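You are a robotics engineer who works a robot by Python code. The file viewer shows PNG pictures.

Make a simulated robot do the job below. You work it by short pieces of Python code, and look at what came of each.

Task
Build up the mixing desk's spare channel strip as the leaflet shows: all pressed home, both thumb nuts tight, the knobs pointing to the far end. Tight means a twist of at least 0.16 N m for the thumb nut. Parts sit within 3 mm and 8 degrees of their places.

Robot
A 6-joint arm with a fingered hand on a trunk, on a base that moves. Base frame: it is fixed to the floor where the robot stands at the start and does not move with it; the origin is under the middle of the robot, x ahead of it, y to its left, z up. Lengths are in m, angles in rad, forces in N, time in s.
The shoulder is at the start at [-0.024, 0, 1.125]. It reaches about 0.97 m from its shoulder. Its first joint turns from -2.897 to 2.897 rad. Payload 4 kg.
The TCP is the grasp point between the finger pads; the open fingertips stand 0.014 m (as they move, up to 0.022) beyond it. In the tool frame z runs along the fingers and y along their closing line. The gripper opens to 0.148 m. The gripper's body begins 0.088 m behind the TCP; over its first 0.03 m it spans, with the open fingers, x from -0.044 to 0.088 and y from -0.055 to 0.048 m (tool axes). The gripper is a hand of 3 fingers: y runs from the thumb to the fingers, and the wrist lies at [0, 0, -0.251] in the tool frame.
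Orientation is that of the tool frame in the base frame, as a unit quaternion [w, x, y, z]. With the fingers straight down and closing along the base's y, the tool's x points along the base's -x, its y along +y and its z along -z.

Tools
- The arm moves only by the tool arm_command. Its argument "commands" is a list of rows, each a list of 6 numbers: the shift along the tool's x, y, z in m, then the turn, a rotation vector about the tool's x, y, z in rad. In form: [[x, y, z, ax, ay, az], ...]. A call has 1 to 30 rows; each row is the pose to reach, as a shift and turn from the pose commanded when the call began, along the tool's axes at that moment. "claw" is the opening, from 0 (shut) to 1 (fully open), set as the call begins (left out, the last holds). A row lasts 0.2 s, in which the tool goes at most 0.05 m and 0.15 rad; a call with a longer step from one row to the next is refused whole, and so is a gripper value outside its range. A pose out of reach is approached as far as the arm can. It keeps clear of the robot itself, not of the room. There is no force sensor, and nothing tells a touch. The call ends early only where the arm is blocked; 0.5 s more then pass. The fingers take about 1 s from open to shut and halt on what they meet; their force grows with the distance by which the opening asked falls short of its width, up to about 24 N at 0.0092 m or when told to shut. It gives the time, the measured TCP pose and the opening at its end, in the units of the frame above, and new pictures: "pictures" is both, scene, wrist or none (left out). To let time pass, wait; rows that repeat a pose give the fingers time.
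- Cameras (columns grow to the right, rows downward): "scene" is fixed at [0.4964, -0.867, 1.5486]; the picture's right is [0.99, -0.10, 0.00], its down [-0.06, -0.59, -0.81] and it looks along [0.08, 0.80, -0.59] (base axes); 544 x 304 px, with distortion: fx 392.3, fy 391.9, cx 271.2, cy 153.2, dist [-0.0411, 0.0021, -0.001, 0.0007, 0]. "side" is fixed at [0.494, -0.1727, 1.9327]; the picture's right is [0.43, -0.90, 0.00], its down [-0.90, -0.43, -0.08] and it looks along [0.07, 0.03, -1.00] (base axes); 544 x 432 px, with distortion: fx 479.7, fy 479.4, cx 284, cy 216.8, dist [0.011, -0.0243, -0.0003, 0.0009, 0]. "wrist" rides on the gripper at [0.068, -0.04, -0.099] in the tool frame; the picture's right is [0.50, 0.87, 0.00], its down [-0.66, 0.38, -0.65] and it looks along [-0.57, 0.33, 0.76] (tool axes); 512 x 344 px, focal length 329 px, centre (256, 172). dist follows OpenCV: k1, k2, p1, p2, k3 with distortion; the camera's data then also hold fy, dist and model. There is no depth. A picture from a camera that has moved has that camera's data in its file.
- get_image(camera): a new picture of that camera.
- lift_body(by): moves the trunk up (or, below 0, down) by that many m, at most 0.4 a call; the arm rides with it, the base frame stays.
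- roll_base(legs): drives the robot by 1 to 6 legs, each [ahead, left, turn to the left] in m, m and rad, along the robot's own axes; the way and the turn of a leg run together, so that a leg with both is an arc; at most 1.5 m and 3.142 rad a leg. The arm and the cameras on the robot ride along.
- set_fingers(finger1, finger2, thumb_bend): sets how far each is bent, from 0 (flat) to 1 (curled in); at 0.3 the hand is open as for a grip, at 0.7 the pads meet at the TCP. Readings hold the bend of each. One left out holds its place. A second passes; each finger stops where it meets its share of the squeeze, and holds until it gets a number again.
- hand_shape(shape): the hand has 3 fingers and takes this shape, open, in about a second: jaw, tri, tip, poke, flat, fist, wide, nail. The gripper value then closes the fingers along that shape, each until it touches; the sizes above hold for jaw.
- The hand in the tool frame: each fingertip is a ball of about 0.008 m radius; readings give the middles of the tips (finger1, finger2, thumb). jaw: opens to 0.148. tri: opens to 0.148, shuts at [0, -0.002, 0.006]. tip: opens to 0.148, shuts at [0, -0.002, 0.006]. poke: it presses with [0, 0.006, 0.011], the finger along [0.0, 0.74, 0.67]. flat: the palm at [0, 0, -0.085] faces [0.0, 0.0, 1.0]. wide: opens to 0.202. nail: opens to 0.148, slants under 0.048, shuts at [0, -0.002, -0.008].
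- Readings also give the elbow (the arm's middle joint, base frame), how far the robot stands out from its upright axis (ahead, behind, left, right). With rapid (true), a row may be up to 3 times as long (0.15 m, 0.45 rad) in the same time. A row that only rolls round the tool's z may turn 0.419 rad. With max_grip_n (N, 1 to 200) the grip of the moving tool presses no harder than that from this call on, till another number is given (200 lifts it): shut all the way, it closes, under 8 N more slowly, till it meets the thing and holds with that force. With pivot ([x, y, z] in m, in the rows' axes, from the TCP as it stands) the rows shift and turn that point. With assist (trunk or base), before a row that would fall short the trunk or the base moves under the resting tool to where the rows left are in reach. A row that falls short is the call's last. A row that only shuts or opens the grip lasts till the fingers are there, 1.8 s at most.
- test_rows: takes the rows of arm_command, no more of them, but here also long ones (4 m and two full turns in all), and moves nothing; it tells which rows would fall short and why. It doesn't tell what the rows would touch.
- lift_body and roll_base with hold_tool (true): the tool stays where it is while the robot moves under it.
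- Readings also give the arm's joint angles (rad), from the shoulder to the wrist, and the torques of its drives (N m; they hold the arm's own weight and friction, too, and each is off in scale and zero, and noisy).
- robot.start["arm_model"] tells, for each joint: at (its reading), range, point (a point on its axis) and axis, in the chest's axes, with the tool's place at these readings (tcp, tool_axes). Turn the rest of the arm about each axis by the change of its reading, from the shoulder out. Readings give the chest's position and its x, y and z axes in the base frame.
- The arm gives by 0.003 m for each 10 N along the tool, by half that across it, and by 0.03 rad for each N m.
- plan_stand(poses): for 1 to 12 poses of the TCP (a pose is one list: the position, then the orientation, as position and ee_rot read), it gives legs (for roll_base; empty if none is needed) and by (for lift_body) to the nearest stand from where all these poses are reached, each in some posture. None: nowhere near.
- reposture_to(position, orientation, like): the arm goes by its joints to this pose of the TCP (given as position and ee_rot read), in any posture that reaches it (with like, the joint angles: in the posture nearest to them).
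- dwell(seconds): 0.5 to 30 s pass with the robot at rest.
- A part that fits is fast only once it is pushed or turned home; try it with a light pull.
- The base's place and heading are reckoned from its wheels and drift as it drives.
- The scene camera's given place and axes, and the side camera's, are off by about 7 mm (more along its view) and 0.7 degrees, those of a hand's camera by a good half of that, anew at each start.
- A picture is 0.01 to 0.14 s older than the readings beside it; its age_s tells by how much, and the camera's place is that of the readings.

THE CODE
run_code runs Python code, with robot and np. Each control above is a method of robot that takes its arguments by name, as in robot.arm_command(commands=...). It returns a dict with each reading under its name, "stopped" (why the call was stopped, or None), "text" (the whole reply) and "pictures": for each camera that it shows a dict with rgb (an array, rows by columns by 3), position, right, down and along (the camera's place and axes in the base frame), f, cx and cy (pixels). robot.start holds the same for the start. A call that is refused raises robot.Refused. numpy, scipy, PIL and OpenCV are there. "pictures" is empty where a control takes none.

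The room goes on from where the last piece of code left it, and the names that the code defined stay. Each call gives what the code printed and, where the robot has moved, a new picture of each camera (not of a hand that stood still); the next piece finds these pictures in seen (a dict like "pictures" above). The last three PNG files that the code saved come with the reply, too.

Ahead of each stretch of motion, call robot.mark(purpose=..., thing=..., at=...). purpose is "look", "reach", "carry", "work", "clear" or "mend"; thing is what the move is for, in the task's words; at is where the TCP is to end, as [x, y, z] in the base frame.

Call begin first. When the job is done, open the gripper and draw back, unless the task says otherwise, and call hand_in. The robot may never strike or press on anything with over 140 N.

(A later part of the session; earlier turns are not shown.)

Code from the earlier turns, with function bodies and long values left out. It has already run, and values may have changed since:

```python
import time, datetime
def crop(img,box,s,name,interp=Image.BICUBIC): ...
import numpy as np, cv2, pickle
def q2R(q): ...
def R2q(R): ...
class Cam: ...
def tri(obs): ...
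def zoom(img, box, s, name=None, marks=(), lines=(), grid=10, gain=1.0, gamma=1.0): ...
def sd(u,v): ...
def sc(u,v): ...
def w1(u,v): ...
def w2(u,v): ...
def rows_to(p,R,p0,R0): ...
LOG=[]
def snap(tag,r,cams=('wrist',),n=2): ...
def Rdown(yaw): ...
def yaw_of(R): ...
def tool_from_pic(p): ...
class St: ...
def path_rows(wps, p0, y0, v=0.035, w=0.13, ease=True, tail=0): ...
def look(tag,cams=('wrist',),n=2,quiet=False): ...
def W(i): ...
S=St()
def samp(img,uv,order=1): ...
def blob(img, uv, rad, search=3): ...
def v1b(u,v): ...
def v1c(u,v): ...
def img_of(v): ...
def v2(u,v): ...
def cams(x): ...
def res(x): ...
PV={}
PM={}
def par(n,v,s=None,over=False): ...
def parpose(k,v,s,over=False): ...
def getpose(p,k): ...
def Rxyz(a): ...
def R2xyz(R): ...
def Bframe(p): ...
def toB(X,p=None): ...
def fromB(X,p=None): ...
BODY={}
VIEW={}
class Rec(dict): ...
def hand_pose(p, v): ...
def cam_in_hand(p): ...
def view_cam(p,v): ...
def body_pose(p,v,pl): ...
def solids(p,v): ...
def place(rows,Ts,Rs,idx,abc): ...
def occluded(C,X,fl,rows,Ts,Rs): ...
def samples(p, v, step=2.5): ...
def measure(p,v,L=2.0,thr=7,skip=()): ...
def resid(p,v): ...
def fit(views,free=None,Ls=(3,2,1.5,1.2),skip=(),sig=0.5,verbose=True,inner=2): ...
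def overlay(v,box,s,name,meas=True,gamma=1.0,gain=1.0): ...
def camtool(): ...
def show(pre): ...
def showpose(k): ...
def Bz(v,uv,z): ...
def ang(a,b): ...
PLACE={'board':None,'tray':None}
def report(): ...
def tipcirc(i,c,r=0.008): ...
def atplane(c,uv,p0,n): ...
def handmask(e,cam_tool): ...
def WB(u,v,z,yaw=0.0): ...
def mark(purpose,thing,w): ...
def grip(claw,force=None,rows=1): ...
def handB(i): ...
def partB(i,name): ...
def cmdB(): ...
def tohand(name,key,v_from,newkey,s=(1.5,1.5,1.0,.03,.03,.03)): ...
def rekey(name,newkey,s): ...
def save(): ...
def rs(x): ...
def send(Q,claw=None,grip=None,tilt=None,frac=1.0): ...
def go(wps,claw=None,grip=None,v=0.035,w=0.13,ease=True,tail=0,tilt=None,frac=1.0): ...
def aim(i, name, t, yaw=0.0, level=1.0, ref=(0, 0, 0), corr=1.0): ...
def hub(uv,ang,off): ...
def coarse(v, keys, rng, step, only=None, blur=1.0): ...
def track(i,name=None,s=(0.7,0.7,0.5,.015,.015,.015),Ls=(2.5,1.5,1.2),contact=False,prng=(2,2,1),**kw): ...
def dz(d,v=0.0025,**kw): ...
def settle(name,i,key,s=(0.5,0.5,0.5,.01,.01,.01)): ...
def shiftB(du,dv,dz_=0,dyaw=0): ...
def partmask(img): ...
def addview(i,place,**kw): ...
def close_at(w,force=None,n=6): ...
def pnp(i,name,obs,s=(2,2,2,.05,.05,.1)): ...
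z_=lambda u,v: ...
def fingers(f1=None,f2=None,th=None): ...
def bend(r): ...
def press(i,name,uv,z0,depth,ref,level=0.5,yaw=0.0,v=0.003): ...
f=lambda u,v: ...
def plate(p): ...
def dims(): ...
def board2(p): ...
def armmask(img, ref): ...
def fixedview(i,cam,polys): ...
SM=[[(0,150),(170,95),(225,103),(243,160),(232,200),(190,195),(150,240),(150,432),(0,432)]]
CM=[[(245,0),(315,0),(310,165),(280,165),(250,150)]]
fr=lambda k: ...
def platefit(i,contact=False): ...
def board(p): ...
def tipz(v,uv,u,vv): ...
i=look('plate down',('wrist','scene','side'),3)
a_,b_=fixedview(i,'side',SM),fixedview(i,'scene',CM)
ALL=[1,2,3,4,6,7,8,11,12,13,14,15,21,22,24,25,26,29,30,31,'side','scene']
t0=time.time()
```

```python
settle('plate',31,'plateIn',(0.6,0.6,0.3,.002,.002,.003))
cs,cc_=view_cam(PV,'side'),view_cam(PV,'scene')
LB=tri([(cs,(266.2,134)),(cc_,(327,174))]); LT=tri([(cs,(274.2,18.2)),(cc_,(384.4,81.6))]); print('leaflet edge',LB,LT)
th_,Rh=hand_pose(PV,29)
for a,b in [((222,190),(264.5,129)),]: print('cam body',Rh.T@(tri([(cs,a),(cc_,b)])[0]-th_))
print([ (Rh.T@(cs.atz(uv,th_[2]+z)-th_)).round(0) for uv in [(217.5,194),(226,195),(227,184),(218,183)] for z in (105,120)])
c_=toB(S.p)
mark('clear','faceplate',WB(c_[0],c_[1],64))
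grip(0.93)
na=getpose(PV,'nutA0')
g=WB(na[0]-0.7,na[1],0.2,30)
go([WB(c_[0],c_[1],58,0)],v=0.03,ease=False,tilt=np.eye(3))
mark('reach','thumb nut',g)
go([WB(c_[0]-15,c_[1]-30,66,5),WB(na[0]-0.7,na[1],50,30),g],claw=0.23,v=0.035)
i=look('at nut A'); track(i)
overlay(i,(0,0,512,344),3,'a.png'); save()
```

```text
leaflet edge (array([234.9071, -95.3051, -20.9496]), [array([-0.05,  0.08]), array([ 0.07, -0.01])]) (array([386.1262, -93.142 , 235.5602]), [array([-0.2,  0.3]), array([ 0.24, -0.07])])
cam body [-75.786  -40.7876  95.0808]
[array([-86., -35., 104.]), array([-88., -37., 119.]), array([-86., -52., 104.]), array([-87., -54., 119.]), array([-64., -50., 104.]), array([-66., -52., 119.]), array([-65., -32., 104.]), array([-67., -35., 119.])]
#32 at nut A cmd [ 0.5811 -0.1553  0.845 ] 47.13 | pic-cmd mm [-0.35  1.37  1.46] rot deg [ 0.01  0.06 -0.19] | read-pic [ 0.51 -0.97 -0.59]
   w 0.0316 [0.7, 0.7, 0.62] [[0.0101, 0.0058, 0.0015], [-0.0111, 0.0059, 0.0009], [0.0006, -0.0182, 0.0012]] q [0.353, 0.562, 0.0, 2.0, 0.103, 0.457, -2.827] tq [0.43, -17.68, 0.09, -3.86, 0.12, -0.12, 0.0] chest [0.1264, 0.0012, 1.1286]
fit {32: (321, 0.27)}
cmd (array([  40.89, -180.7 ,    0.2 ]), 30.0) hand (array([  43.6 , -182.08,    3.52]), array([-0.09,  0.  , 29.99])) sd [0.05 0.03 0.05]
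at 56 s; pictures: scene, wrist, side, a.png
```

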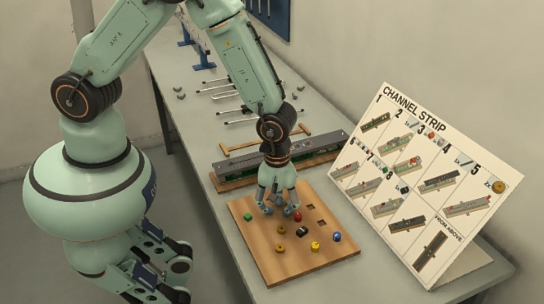

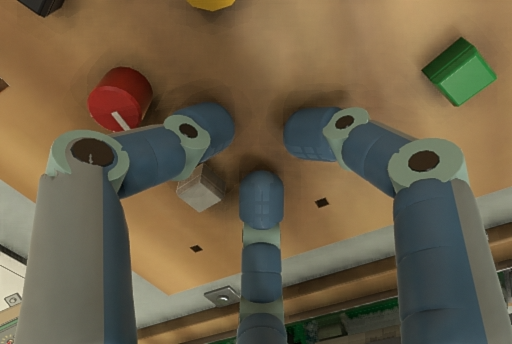

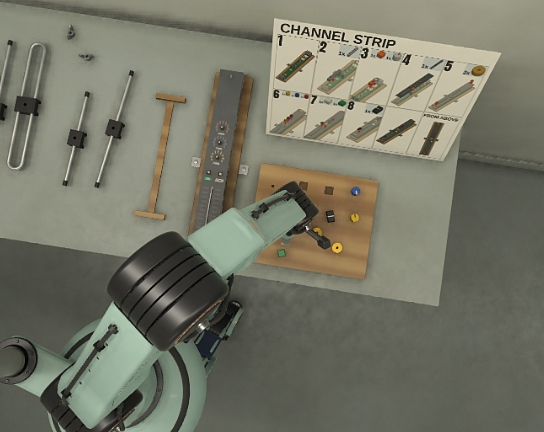

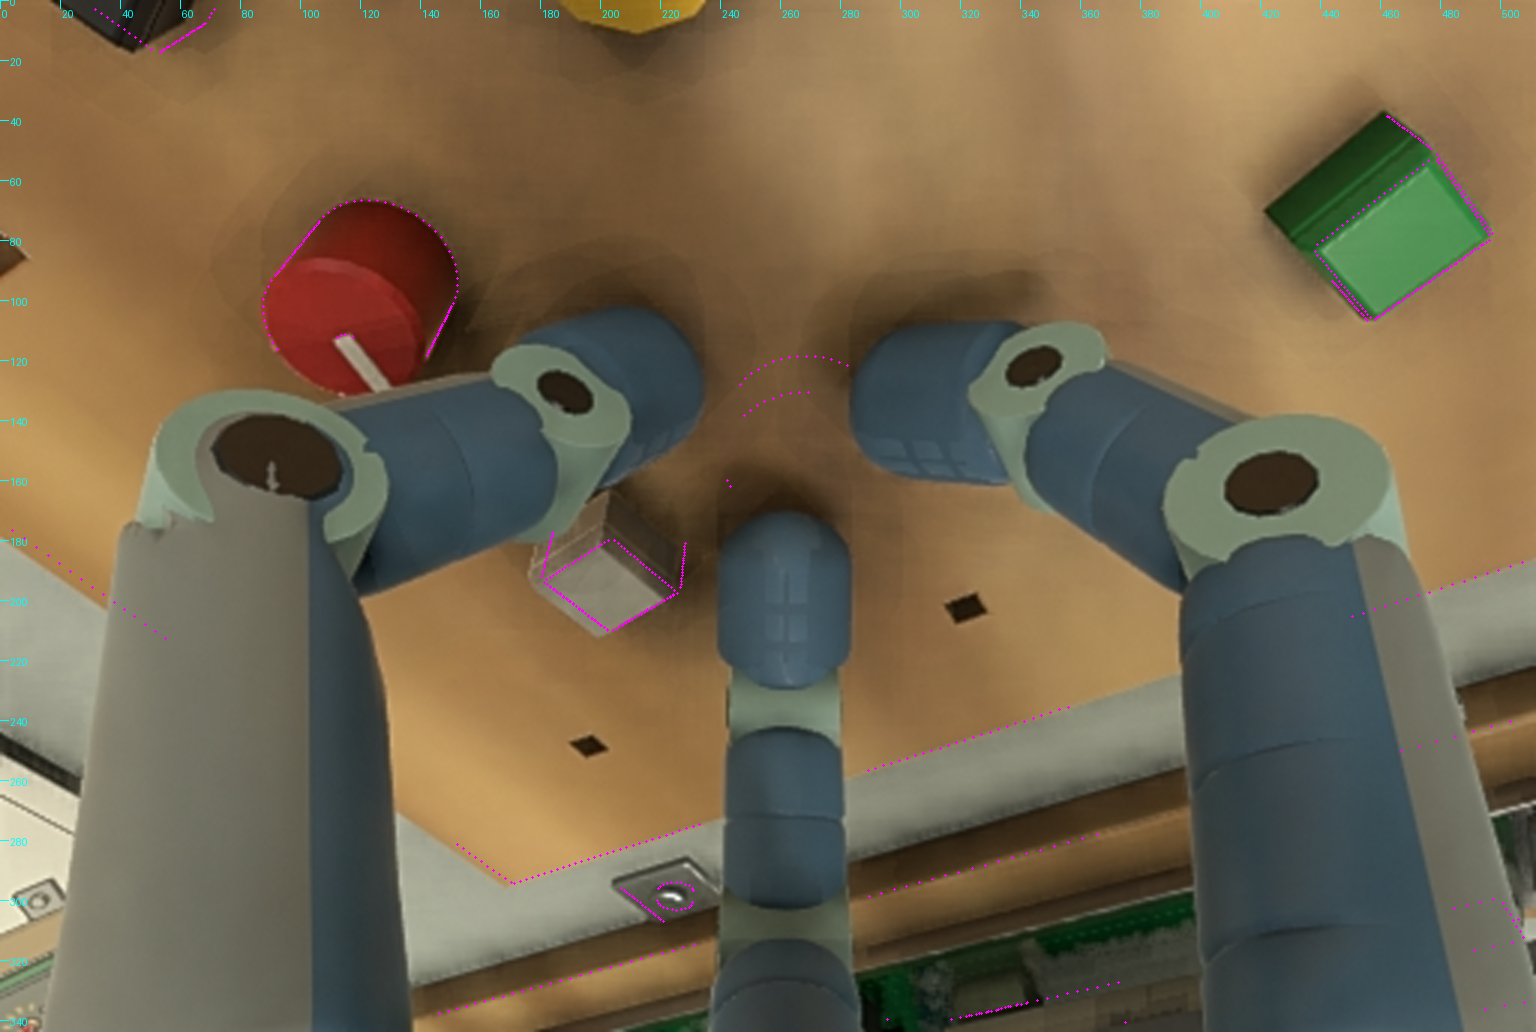

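```python
print(S.r['text'])
r=robot.dwell(seconds=0.5); print(r['text']); S.r=r
i=look('after nut slip',('wrist','scene','side'),3)
zoom(LOG[i]['pics']['scene']['rgb'],(235,170,345,265),10,'a.png'); zoom(LOG[i]['pics']['side']['rgb'],(270,195,370,270),11,'b.png')
zoom(np.hstack([W(32)[60:240,150:380],W(33)[60:240,150:380]]),(0,0,460,180),3,'c.png',grid=0)
```

```text
clock: 55.7
position: [0.5813, -0.1549, 0.8459]
ee_rot: [0.0, -0.399, 0.917, 0.0]
width: 0.0316
shape: jaw
bend: [0.7, 0.7, 0.62]
fingertips: [[0.0101, 0.0058, 0.0015], [-0.0111, 0.0059, 0.0009], [0.0006, -0.0182, 0.0012]]
joint angles: [0.353, 0.562, 0.0, 2.0, 0.103, 0.457, -2.827]
joint torques: [0.43, -17.68, 0.09, -3.86, 0.12, -0.12, 0.0]
elbow: [0.4136, -0.0781, 1.389]
joints allow a turn about the tool's z of: [5.76, -0.175]
trunk travel left (down, up): [-0.275, 0.042]
robot x, y, heading: [0.1824, 0.0045, 0.005]
stands out: [0.459, 0.278, 0.343, 0.263]
chest position: [0.1264, 0.0012, 1.1286]
chest axes: [[0.9912, 0.0046, -0.1322], [-0.0047, 1.0, 0.0], [0.1322, 0.0006, 0.9912]]
clock: 56.2
position: [0.5817, -0.1538, 0.8477]
ee_rot: [0.0, -0.399, 0.917, -0.001]
width: 0.0335
shape: jaw
bend: [0.62, 0.62, 0.61]
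fingertips: [[0.0205, 0.0111, 0.0045], [-0.02, 0.0109, 0.0055], [0.0001, -0.0237, 0.005]]
joint angles: [0.353, 0.559, 0.0, 2.002, 0.103, 0.459, -2.826]
joint torques: [1.03, -16.23, 0.0, -3.38, -0.05, -0.01, 0.03]
elbow: [0.4089, -0.0755, 1.3907]
trunk travel left (down, up): [-0.275, 0.042]
robot x, y, heading: [0.1824, 0.0045, 0.005]
stands out: [0.458, 0.278, 0.343, 0.263]
chest position: [0.1263, 0.0013, 1.1287]
chest axes: [[0.9912, 0.0046, -0.132], [-0.0047, 1.0, -0.0001], [0.132, 0.0007, 0.9913]]
#33 after nut slip cmd [ 0.5811 -0.1553  0.845 ] 47.13 | pic-cmd mm [-0.01  2.22  3.64] rot deg [ 0.04 -0.04 -0.23] | read-pic [ 0.57 -0.72 -0.97]
   w 0.0335 [0.62, 0.62, 0.61] [[0.0205, 0.0111, 0.0045], [-0.02, 0.0109, 0.0055], [0.0001, -0.0237, 0.005]] q [0.353, 0.559, 0.0, 2.002, 0.103, 0.459, -2.826] tq [1.03, -16.23, 0.0, -3.38, -0.05, -0.01, 0.03] chest [0.1263, 0.0013, 1.1287]
at 56 s; pictures: scene, wrist, side, a.png, b.png, c.png
```

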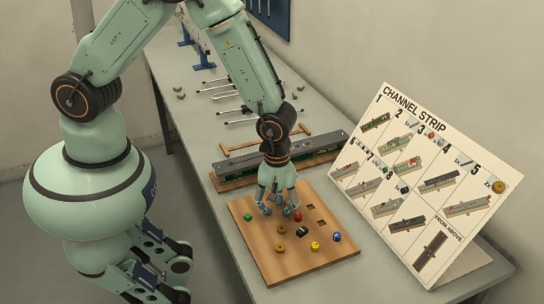

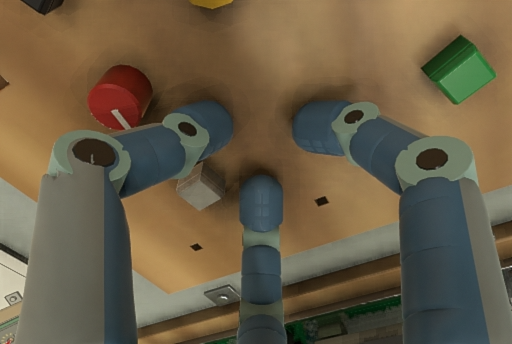

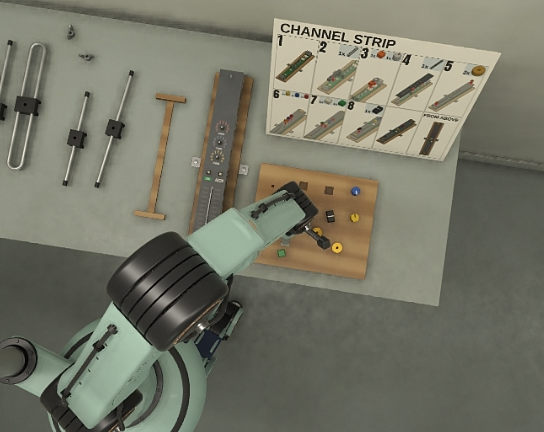

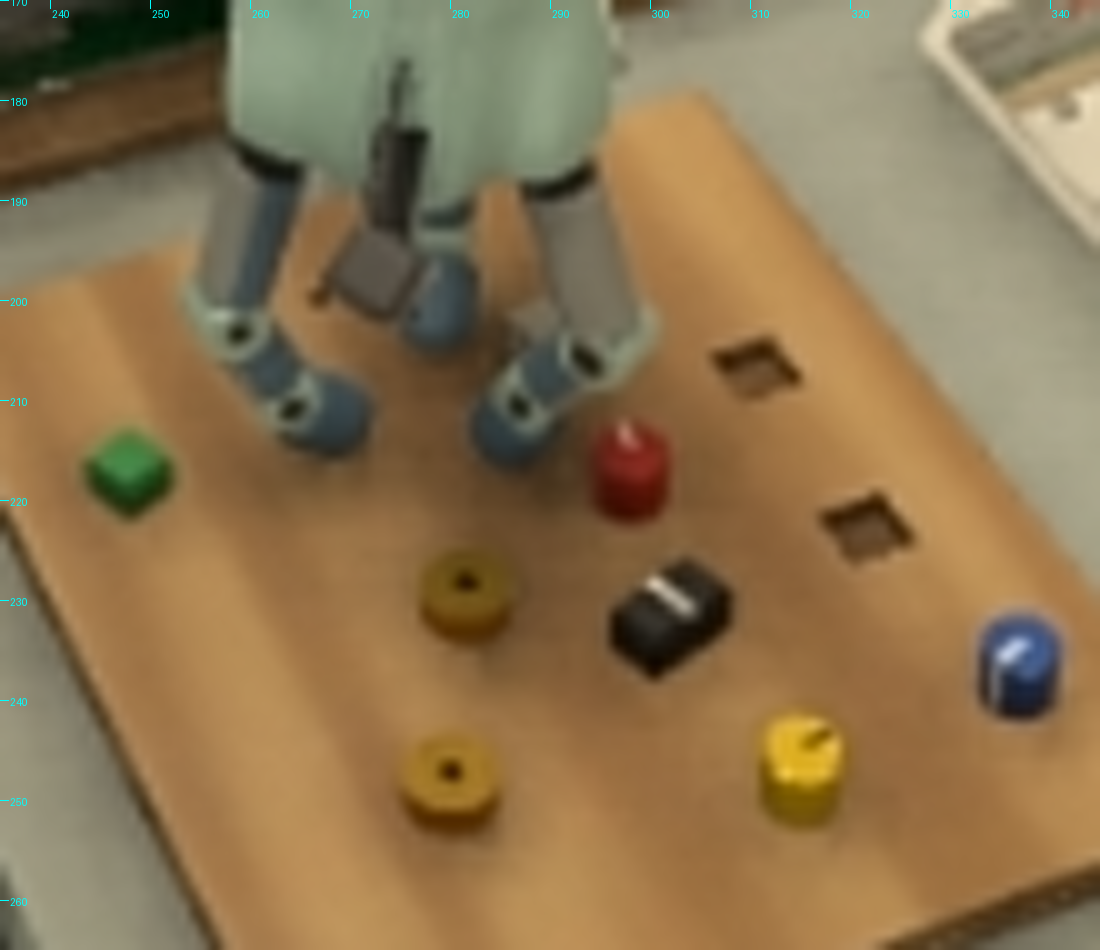

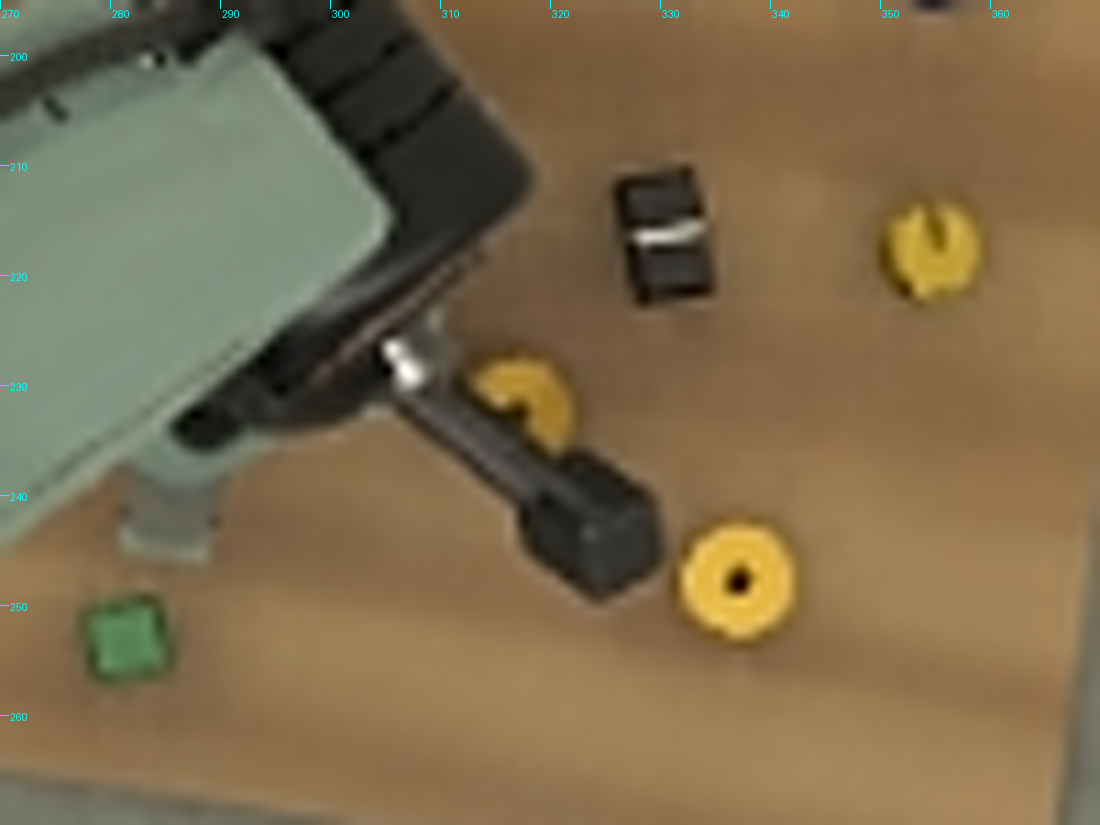

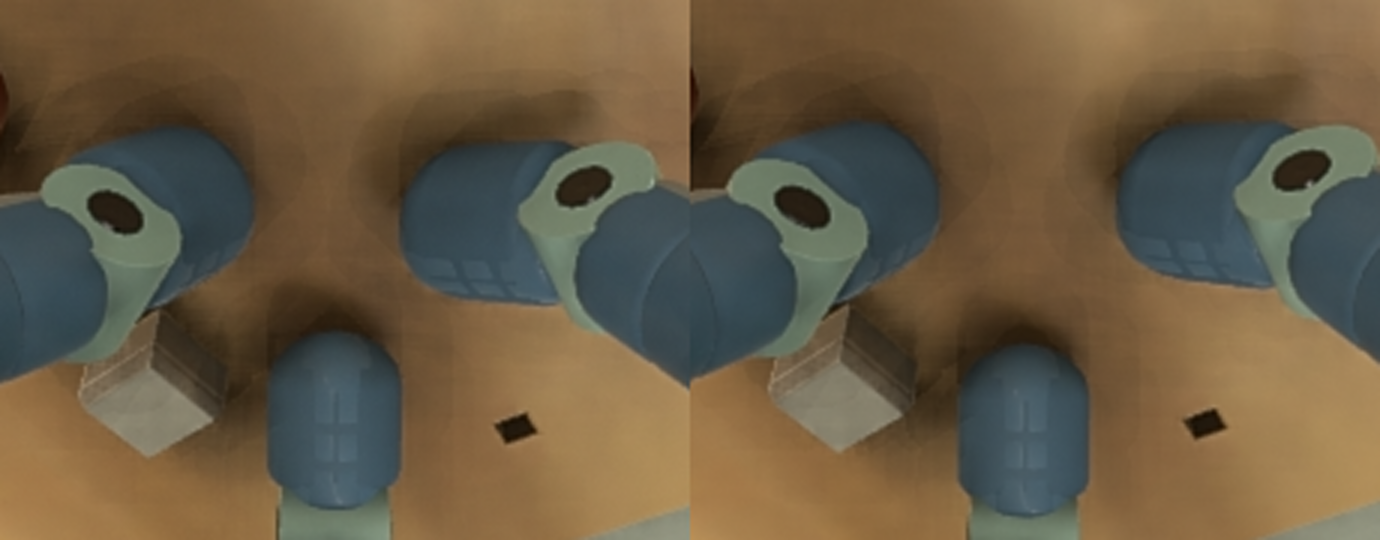

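```python
cs,cc_=view_cam(PV,'side'),view_cam(PV,'scene')
X,_=tri([(cs,(317.3,232.6)),(cc_,(281.6,228.2))]); print(X,_)
parpose('nutA1',[X[0],X[1],-2.15,0,0,0],[2,2,0.2,0,0,0],True); PLACE['nutA']=('nutA1','B')
par('bsh',3.6,1); PV['btx']=PM['btx']=7.9; PV['btc']=PM['btc']=0.7
for n in ('white','green'): BODY[n]=lambda p:[('body','Btosb',0,0,-p['bth'],-p['bsh'],p['btx'],p['btx']),('top','Bt',0,0,-p['bsh'],0,p['btx']-p['btc'],p['btx']-p['btc'])]
PV['green0.2']=PV['white0.2']=-2.3; PV['bth']=12.2
addview(33,PLACE,cmdw=0,sp=1.0); coarse(33,['V33.%d'%k for k in range(3)],(3,3,3),(.3,.3,.4))
fit([33],free=lambda k:k.startswith('V33.'),Ls=(2,1.5))
fit([1,2,3,4,17,19,33,'side','scene'],free=lambda k:k.startswith(('V33.','white0','green0','bt','bsh')),Ls=(2.5,1.5,1.2)); show(['bt','bsh']); showpose('white0'); showpose('green0'); print(handB(33),cmdB())
overlay(33,(0,0,512,344),3,'a.png')
ct=camtool()
zoom(W(11),(140,80,400,260),5,'b.png',lines=tipcirc(11,ct),grid=20)
```

```text
[  23.4056 -246.5009   -1.0066] [array([-0.06,  0.11]), array([ 0.12, -0.01])]
fit {33: (371, 0.3)}
fit {1: (1231, 0.16), 2: (1028, 0.16), 3: (874, 0.16), 4: (662, 0.17), 17: (499, 0.23), 19: (507, 0.19), 33: (352, 0.17), 'side': (980, 0.21), 'scene': (840, 0.17)}
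btx=7.91(0.02) bth=12.30(0.09) btc=0.70(0.03) bsh=2.92(0.23)
white0 [  79.39 -172.94   -2.38] [0.   0.   8.27] sd [0.04 0.03 0.06] [0.   0.   0.22]
green0 [ -34.51 -174.39   -1.49] [ 0.    0.   20.77] sd [0.1  0.18 0.28] [0.   0.   0.25]
(array([  42.19, -180.36,    3.09]), array([ 0.02, -0.09, 29.89])) (array([  40.89, -180.7 ,    0.2 ]), 30.0)
at 56 s; pictures: a.png, b.png
```

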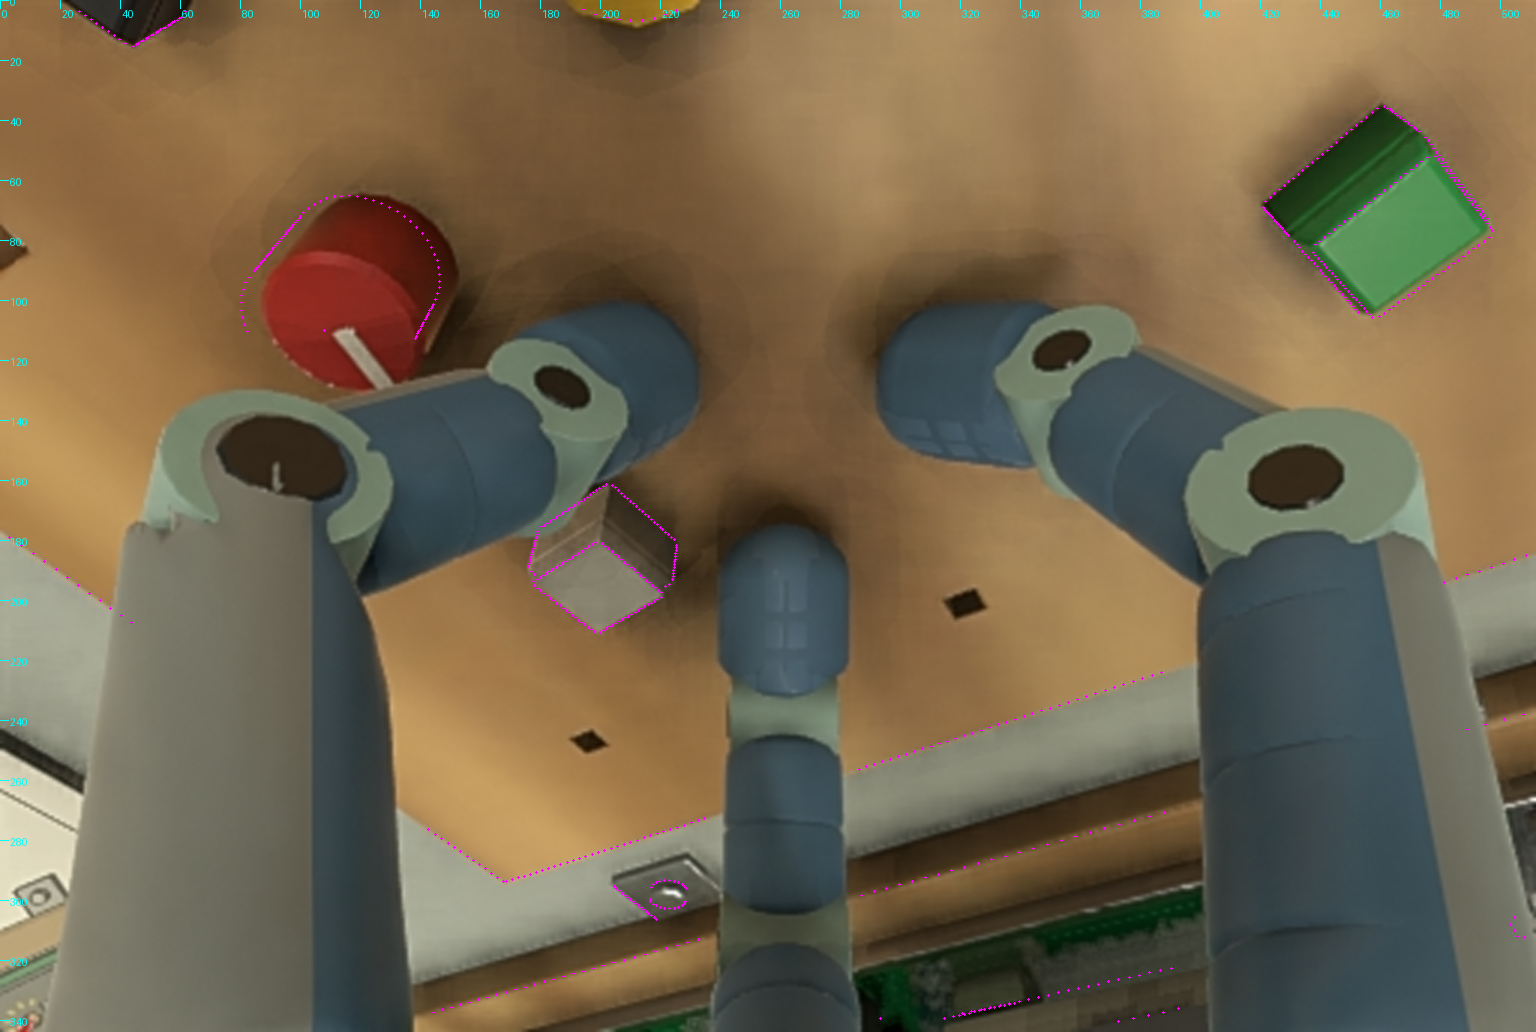

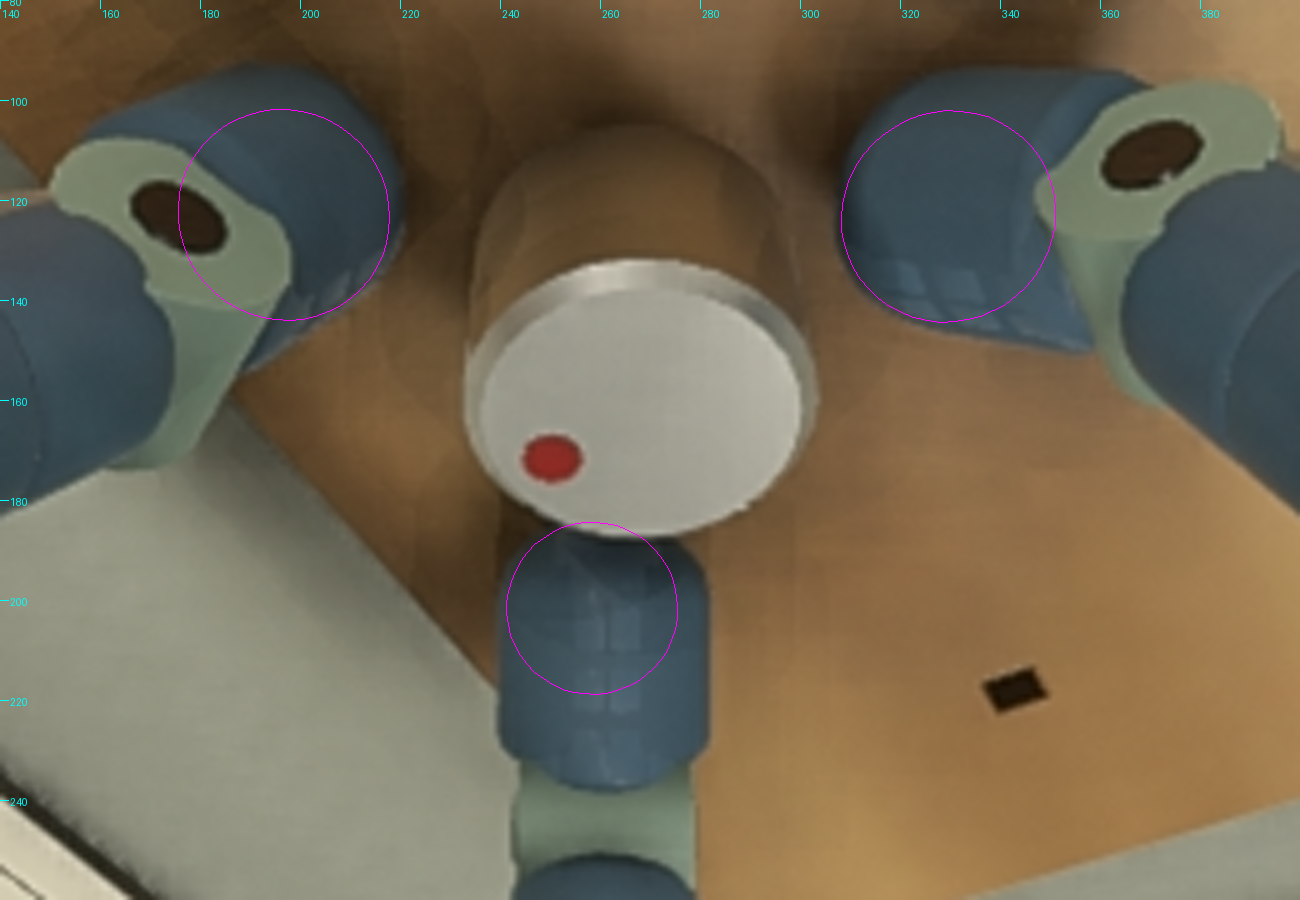

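```python
rekey('red','red3',(3,3,0.1,0,0,0.2)); VIEW[33]['place']['red']=PLACE['red']
coarse(33,['red3.0','red3.1'],(4,4),(.25,.25),only='red/'); fit([33],free=lambda k:k.startswith('red3'),Ls=(2,1.2)); showpose('red3')
c_=toB(S.p); g=WB(23.4-0.7,-246.5,5.0,22)
mark('mend','thumb nut',g)
go([WB(c_[0],c_[1],32,29),WB(22.7,-246.5,32,22),WB(22.7,-246.5,12,22)],claw=0.25,v=0.025,ease=True)
go(g,v=0.004,ease=False)
i=look('at nut A again'); addview(i,PLACE); VIEW[i]['near']=('nutA',)
coarse(i,['V%d.%d'%(i,k) for k in range(3)],(3,3,3),(.4,.4,.5)); coarse(i,['nutA1.0','nutA1.1'],(2,2),(.25,.25),only='nutA')
fit([i],free=lambda k:k.startswith(('V%d.'%i,'nutA1')),Ls=(2,1.5,1.2)); print(cmdB(),handB(i),partB(i,'nutA'))
overlay(i,(0,0,512,344),3,'a.png')
```

```text
fit {33: (413, 0.18)}
red3 [  76.4  -226.59    2.9 ] [ 0.    0.   83.21] sd [0.07 0.04 0.1 ] [0.   0.   3.21]
#34 at nut A again cmd [ 0.5831 -0.2235  0.8498] 39.13 | pic-cmd mm [0.51 0.88 0.71] rot deg [ 0.2  -0.15 -0.05] | read-pic [0.25 0.76 0.06]
   w 0.0357 [0.6, 0.6, 0.6] [[0.0234, 0.0133, 0.0054], [-0.0229, 0.0129, 0.006], [0.001, -0.0271, 0.0061]] q [0.489, 0.604, 0.0, 1.895, 0.133, 0.527, -2.847] tq [1.44, -18.46, 0.28, -4.65, 0.07, 0.01, -0.04] chest [0.1265, 0.0013, 1.1286]
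fit {34: (401, 0.18)}
(array([  22.7, -246.5,    5. ]), 22.0) (array([  23.95, -245.88,    5.74]), array([ 0.14, -0.36, 21.94])) (array([  23.5 , -246.08,   -2.16]), array([-0.,  0.,  0.]))
at 59 s; pictures: scene, wrist, side, a.png
```

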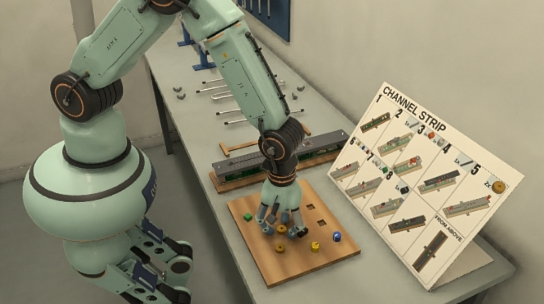

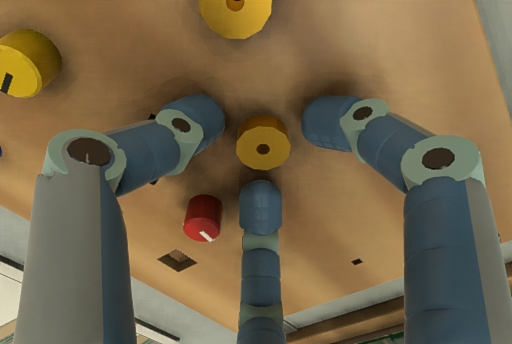

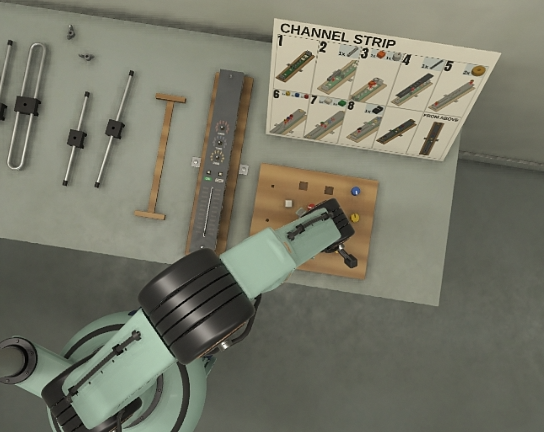

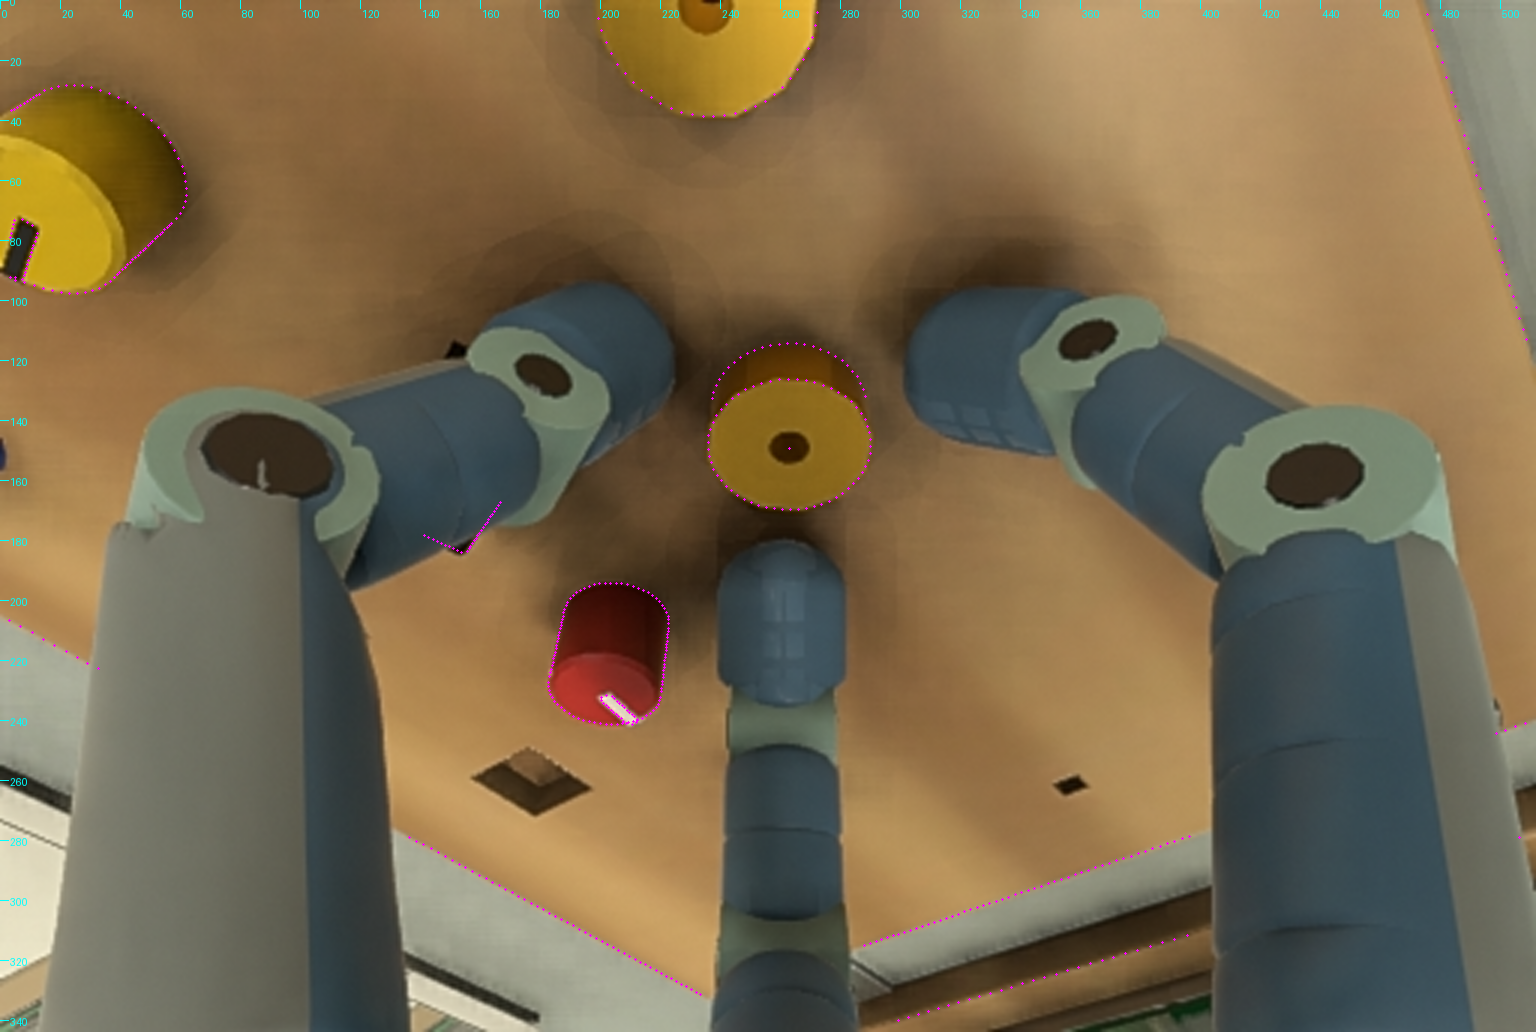

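```python
go(shiftB(-0.4,-0.2,-0.9),ease=False)
grip(0.0,7,rows=3)
i=look('nut A gripped')
tohand('nutA',PLACE['nutA'],34,'nAH'); PV['nAH.0']=PV['nAH.1']=0; PV['nAH.2']+=0.9
track(i,'nutA',s=(1.5,1.5,1,.05,.05,0))
overlay(i,(170,70,360,230),6,'a.png')
```

```text
#35 nut A gripped cmd [ 0.5828 -0.2238  0.8489] 39.13 | pic-cmd mm [-0.97  0.05  1.26] rot deg [ 0.07 -0.2  -0.05] | read-pic [ 1.86  1.4  -0.09]
   w 0.0154 [0.65, 0.65, 0.66] [[0.0151, 0.0088, 0.0064], [-0.0154, 0.0088, 0.0065], [0.0003, -0.0162, 0.0058]] q [0.489, 0.606, 0.0, 1.899, 0.133, 0.522, -2.848] tq [0.62, -17.53, 0.22, -3.95, 0.14, -0.06, -0.01] chest [0.1264, 0.0013, 1.1286]
fit {35: (400, 0.18)}
cmd (array([  22.3, -246.7,    4.1]), 22.0) hand (array([  22.93, -246.21,    5.02]), array([ 0.07, -0.39, 21.96])) sd [0.03 0.03 0.04]
nutA_35 [ 1.64  1.12 -7.08] [ -0.27   0.55 -21.94] sd [0.29 0.19 0.45] [0.69 0.63 0.  ]
nutA in B (array([  24.08, -244.55,   -2.04]), array([-0.39,  0.02,  0.01]))
at 60 s; pictures: scene, wrist, side, a.png
```

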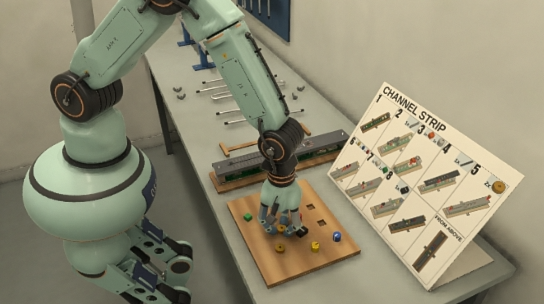

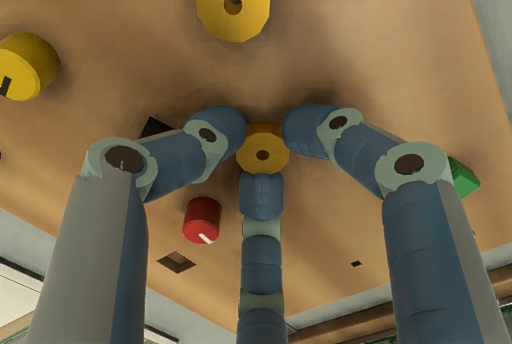

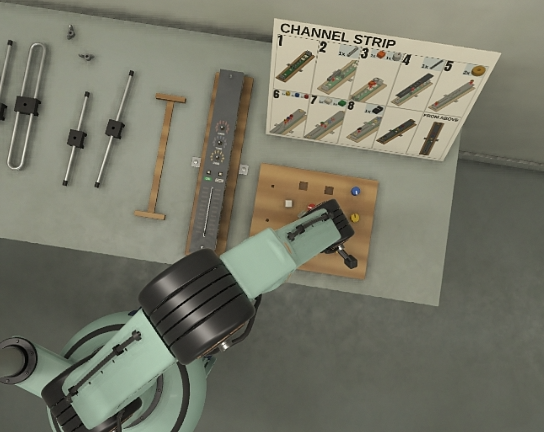

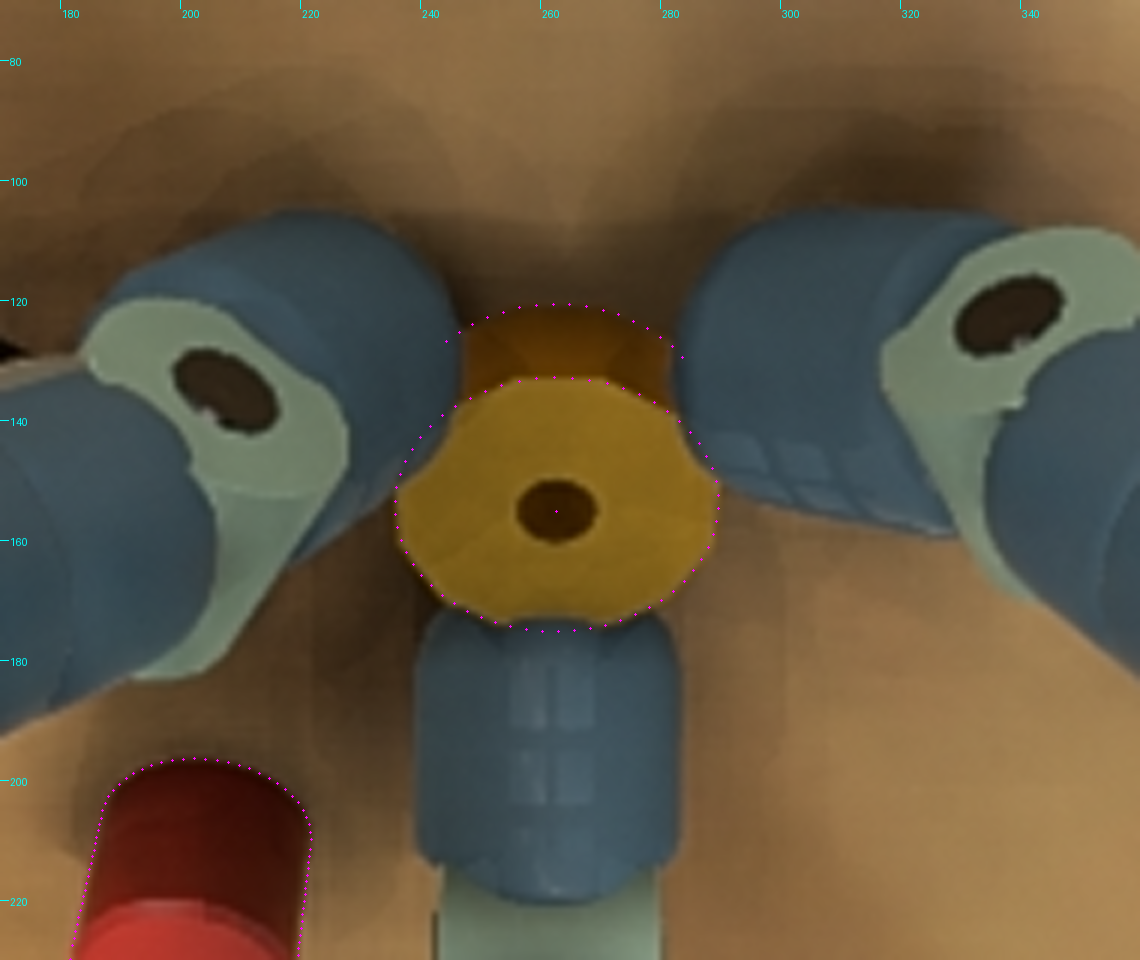

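```python
mark('carry','thumb nut',WB(PV['uF'],0,52))
go(shiftB(0,0,14),v=0.006)
i=look('nut A lifted'); track(i,'nutA',s=(1.5,1.5,1.5,.05,.05,0),prng=(2,2,2))
overlay(i,(170,70,360,230),5,'a.png')
```

```text
#36 nut A lifted cmd [ 0.5828 -0.2238  0.8629] 39.13 | pic-cmd mm [-0.29  0.66  1.81] rot deg [ 0.21 -0.12 -0.14] | read-pic [ 0.48 -0.41 -2.34]
   w 0.0165 [0.65, 0.65, 0.66] [[0.0142, 0.0087, 0.006], [-0.0154, 0.0088, 0.0065], [0.0003, -0.0162, 0.0058]] q [0.492, 0.578, 0.0, 1.899, 0.129, 0.55, -2.847] tq [1.19, -18.22, -0.05, -4.72, -0.06, 0.03, 0.06] chest [0.1265, 0.0012, 1.1286]
fit {36: (429, 0.16)}
cmd (array([  22.3, -246.7,   18.1]), 22.0) hand (array([  22.68, -246.87,   17.31]), array([ 0.15, -0.38, 21.96])) sd [0.04 0.03 0.05]
nutA_36 [ 2.42  1.76 -6.85] [ -0.35  -0.04 -21.94] sd [0.28 0.19 0.45] [0.78 0.62 0.  ]
nutA in B (array([  24.32, -244.31,   10.48]), array([-0.16, -0.55,  0.02]))
at 61 s; pictures: scene, wrist, side, a.png
```

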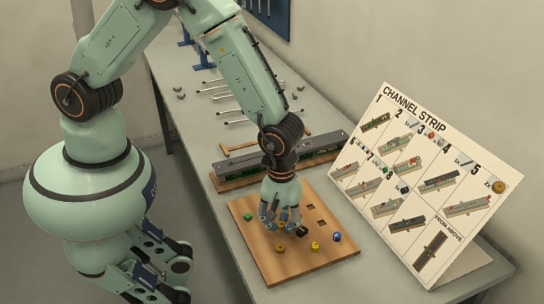

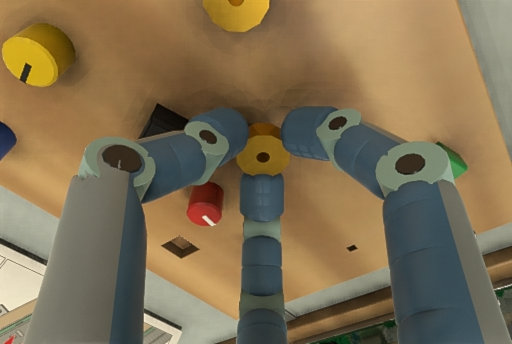

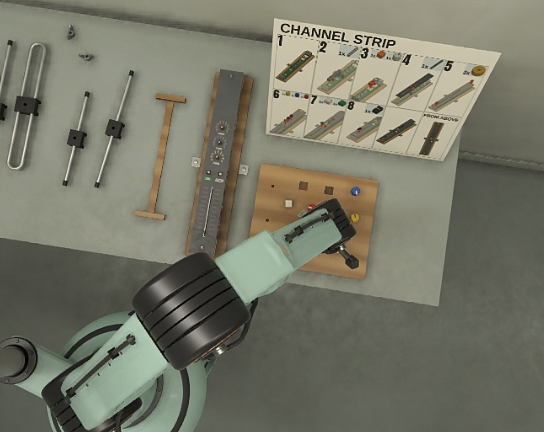

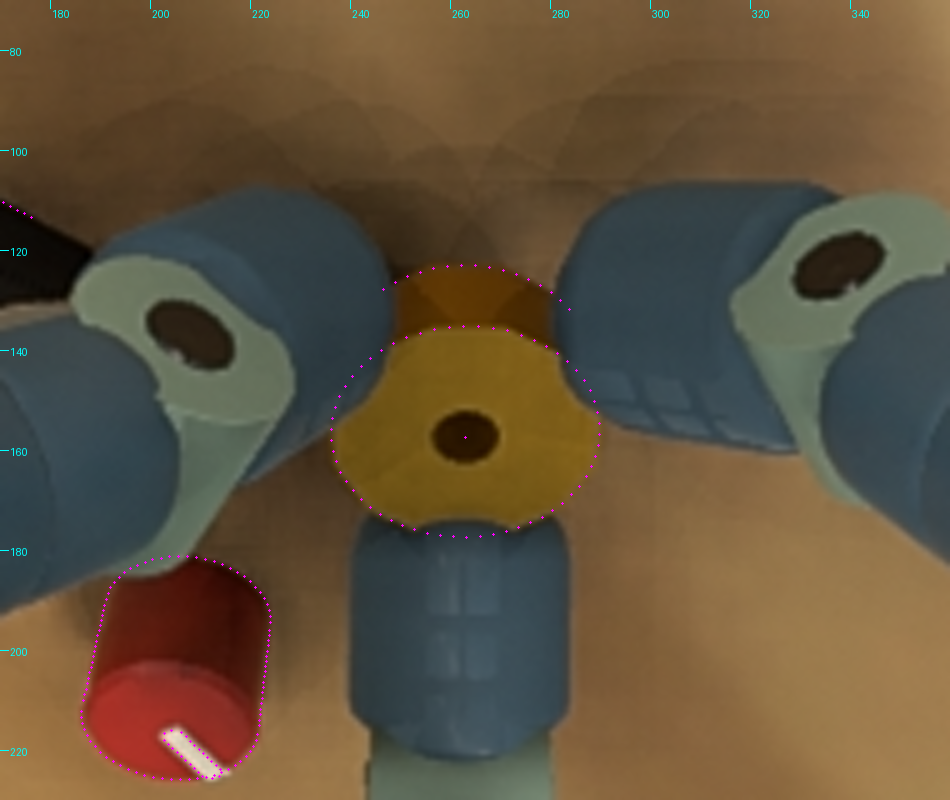

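```python
im=LOG[33]['pics']['side']['rgb']; zoom(im,(100,0,400,90),5,'a.png',grid=10)
cs=view_cam(PV,'side')
for uv in [(150,18),(150,24),(250,30),(250,36)]: print(uv,cs.atz(uv,-28.3).round(0))
c=view_cam(PV,1)
for uv in [(300,263),(400,275)]: print(uv,c.atz(uv,-28.3).round(0))
zoom(W(1),(240,220,460,344),5,'b.png',grid=10)
```

```text
(150, 18) [473. 225. -28.]
(150, 24) [458. 222. -28.]
(250, 30) [481. -17. -28.]
(250, 36) [467. -19. -28.]
(300, 263) [464.  67. -28.]
(400, 275) [454. 309. -28.]
at 61 s; pictures: a.png, b.png
```

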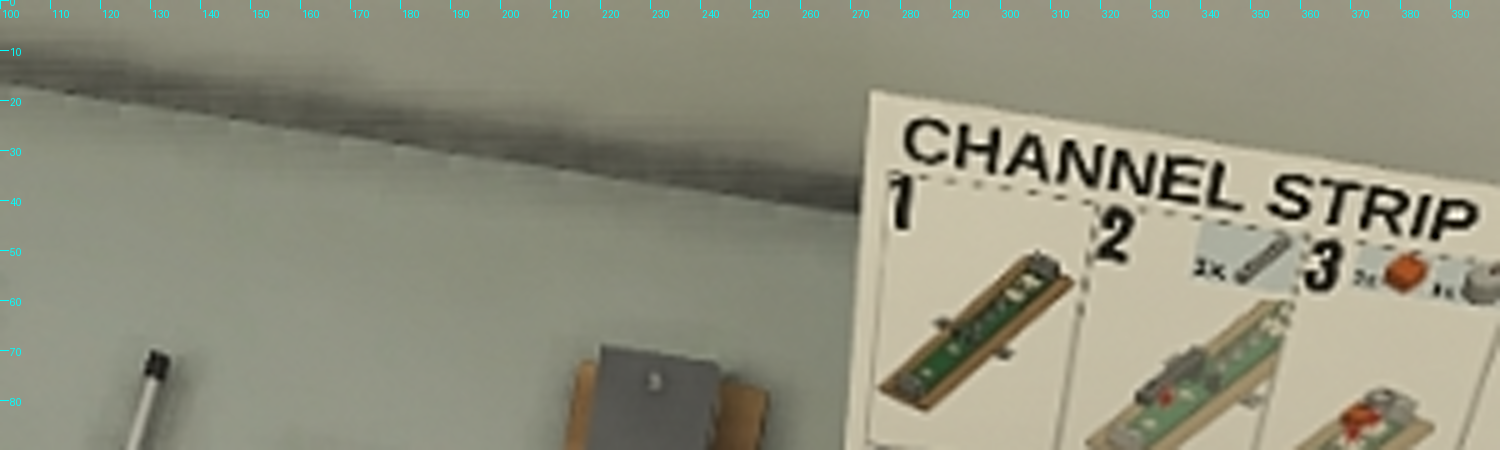

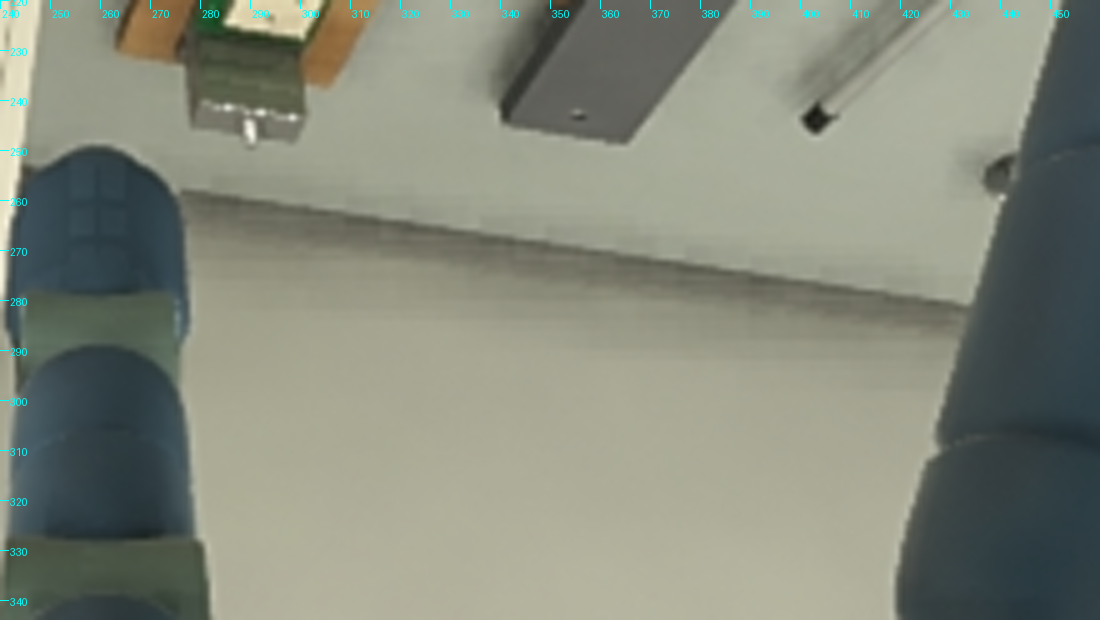

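```python
c_=toB(S.p)
go([WB(c_[0]+5,c_[1]+5,60,20),WB(215,-50,72,12),WB(338.0,-2.4,72,10),WB(338.0,-2.4,60,10)],v=0.035)
i=look('nut A hover',('wrist','scene')); PV[PLACE['nutA'][0]+'.2']=-7.0; track(i,'nutA',s=(1.5,1.5,0.3,.03,.03,0),prng=(2,2,0))
overlay(i,(0,0,512,344),3,'a.png')
```

```text
#37 nut A hover cmd [0.8125 0.1026 0.9048] 27.13 | pic-cmd mm [ 0.36  1.16 -0.15] rot deg [0.13 0.23 0.17] | read-pic [ 1.1  -0.98 -1.08]
   w 0.0165 [0.65, 0.65, 0.66] [[0.0142, 0.0087, 0.006], [-0.0152, 0.0076, 0.0055], [0.0003, -0.0162, 0.0058]] q [-0.152, 0.906, 0.0, 1.019, -0.019, 1.086, -1.883] tq [0.02, -25.34, 0.16, -6.86, 0.09, -0.07, -0.02] chest [0.1265, 0.0012, 1.1286]
fit {37: (126, 0.14)}
cmd (array([338. ,  -2.4,  60. ]), 10.0) hand (array([338.12,  -2.66,  58.79]), array([ 0.19,  0.08, 10.11])) sd [0.29 0.17 0.24]
nutA_37 [ 2.63  1.65 -6.92] [ -0.2    0.49 -21.94] sd [0.17 0.12 0.25] [0.69 0.57 0.  ]
nutA in B (array([340.41,  -0.55,  51.88]), array([ -0.09,   0.53, -11.83]))
at 65 s; pictures: scene, wrist, side, a.png
```

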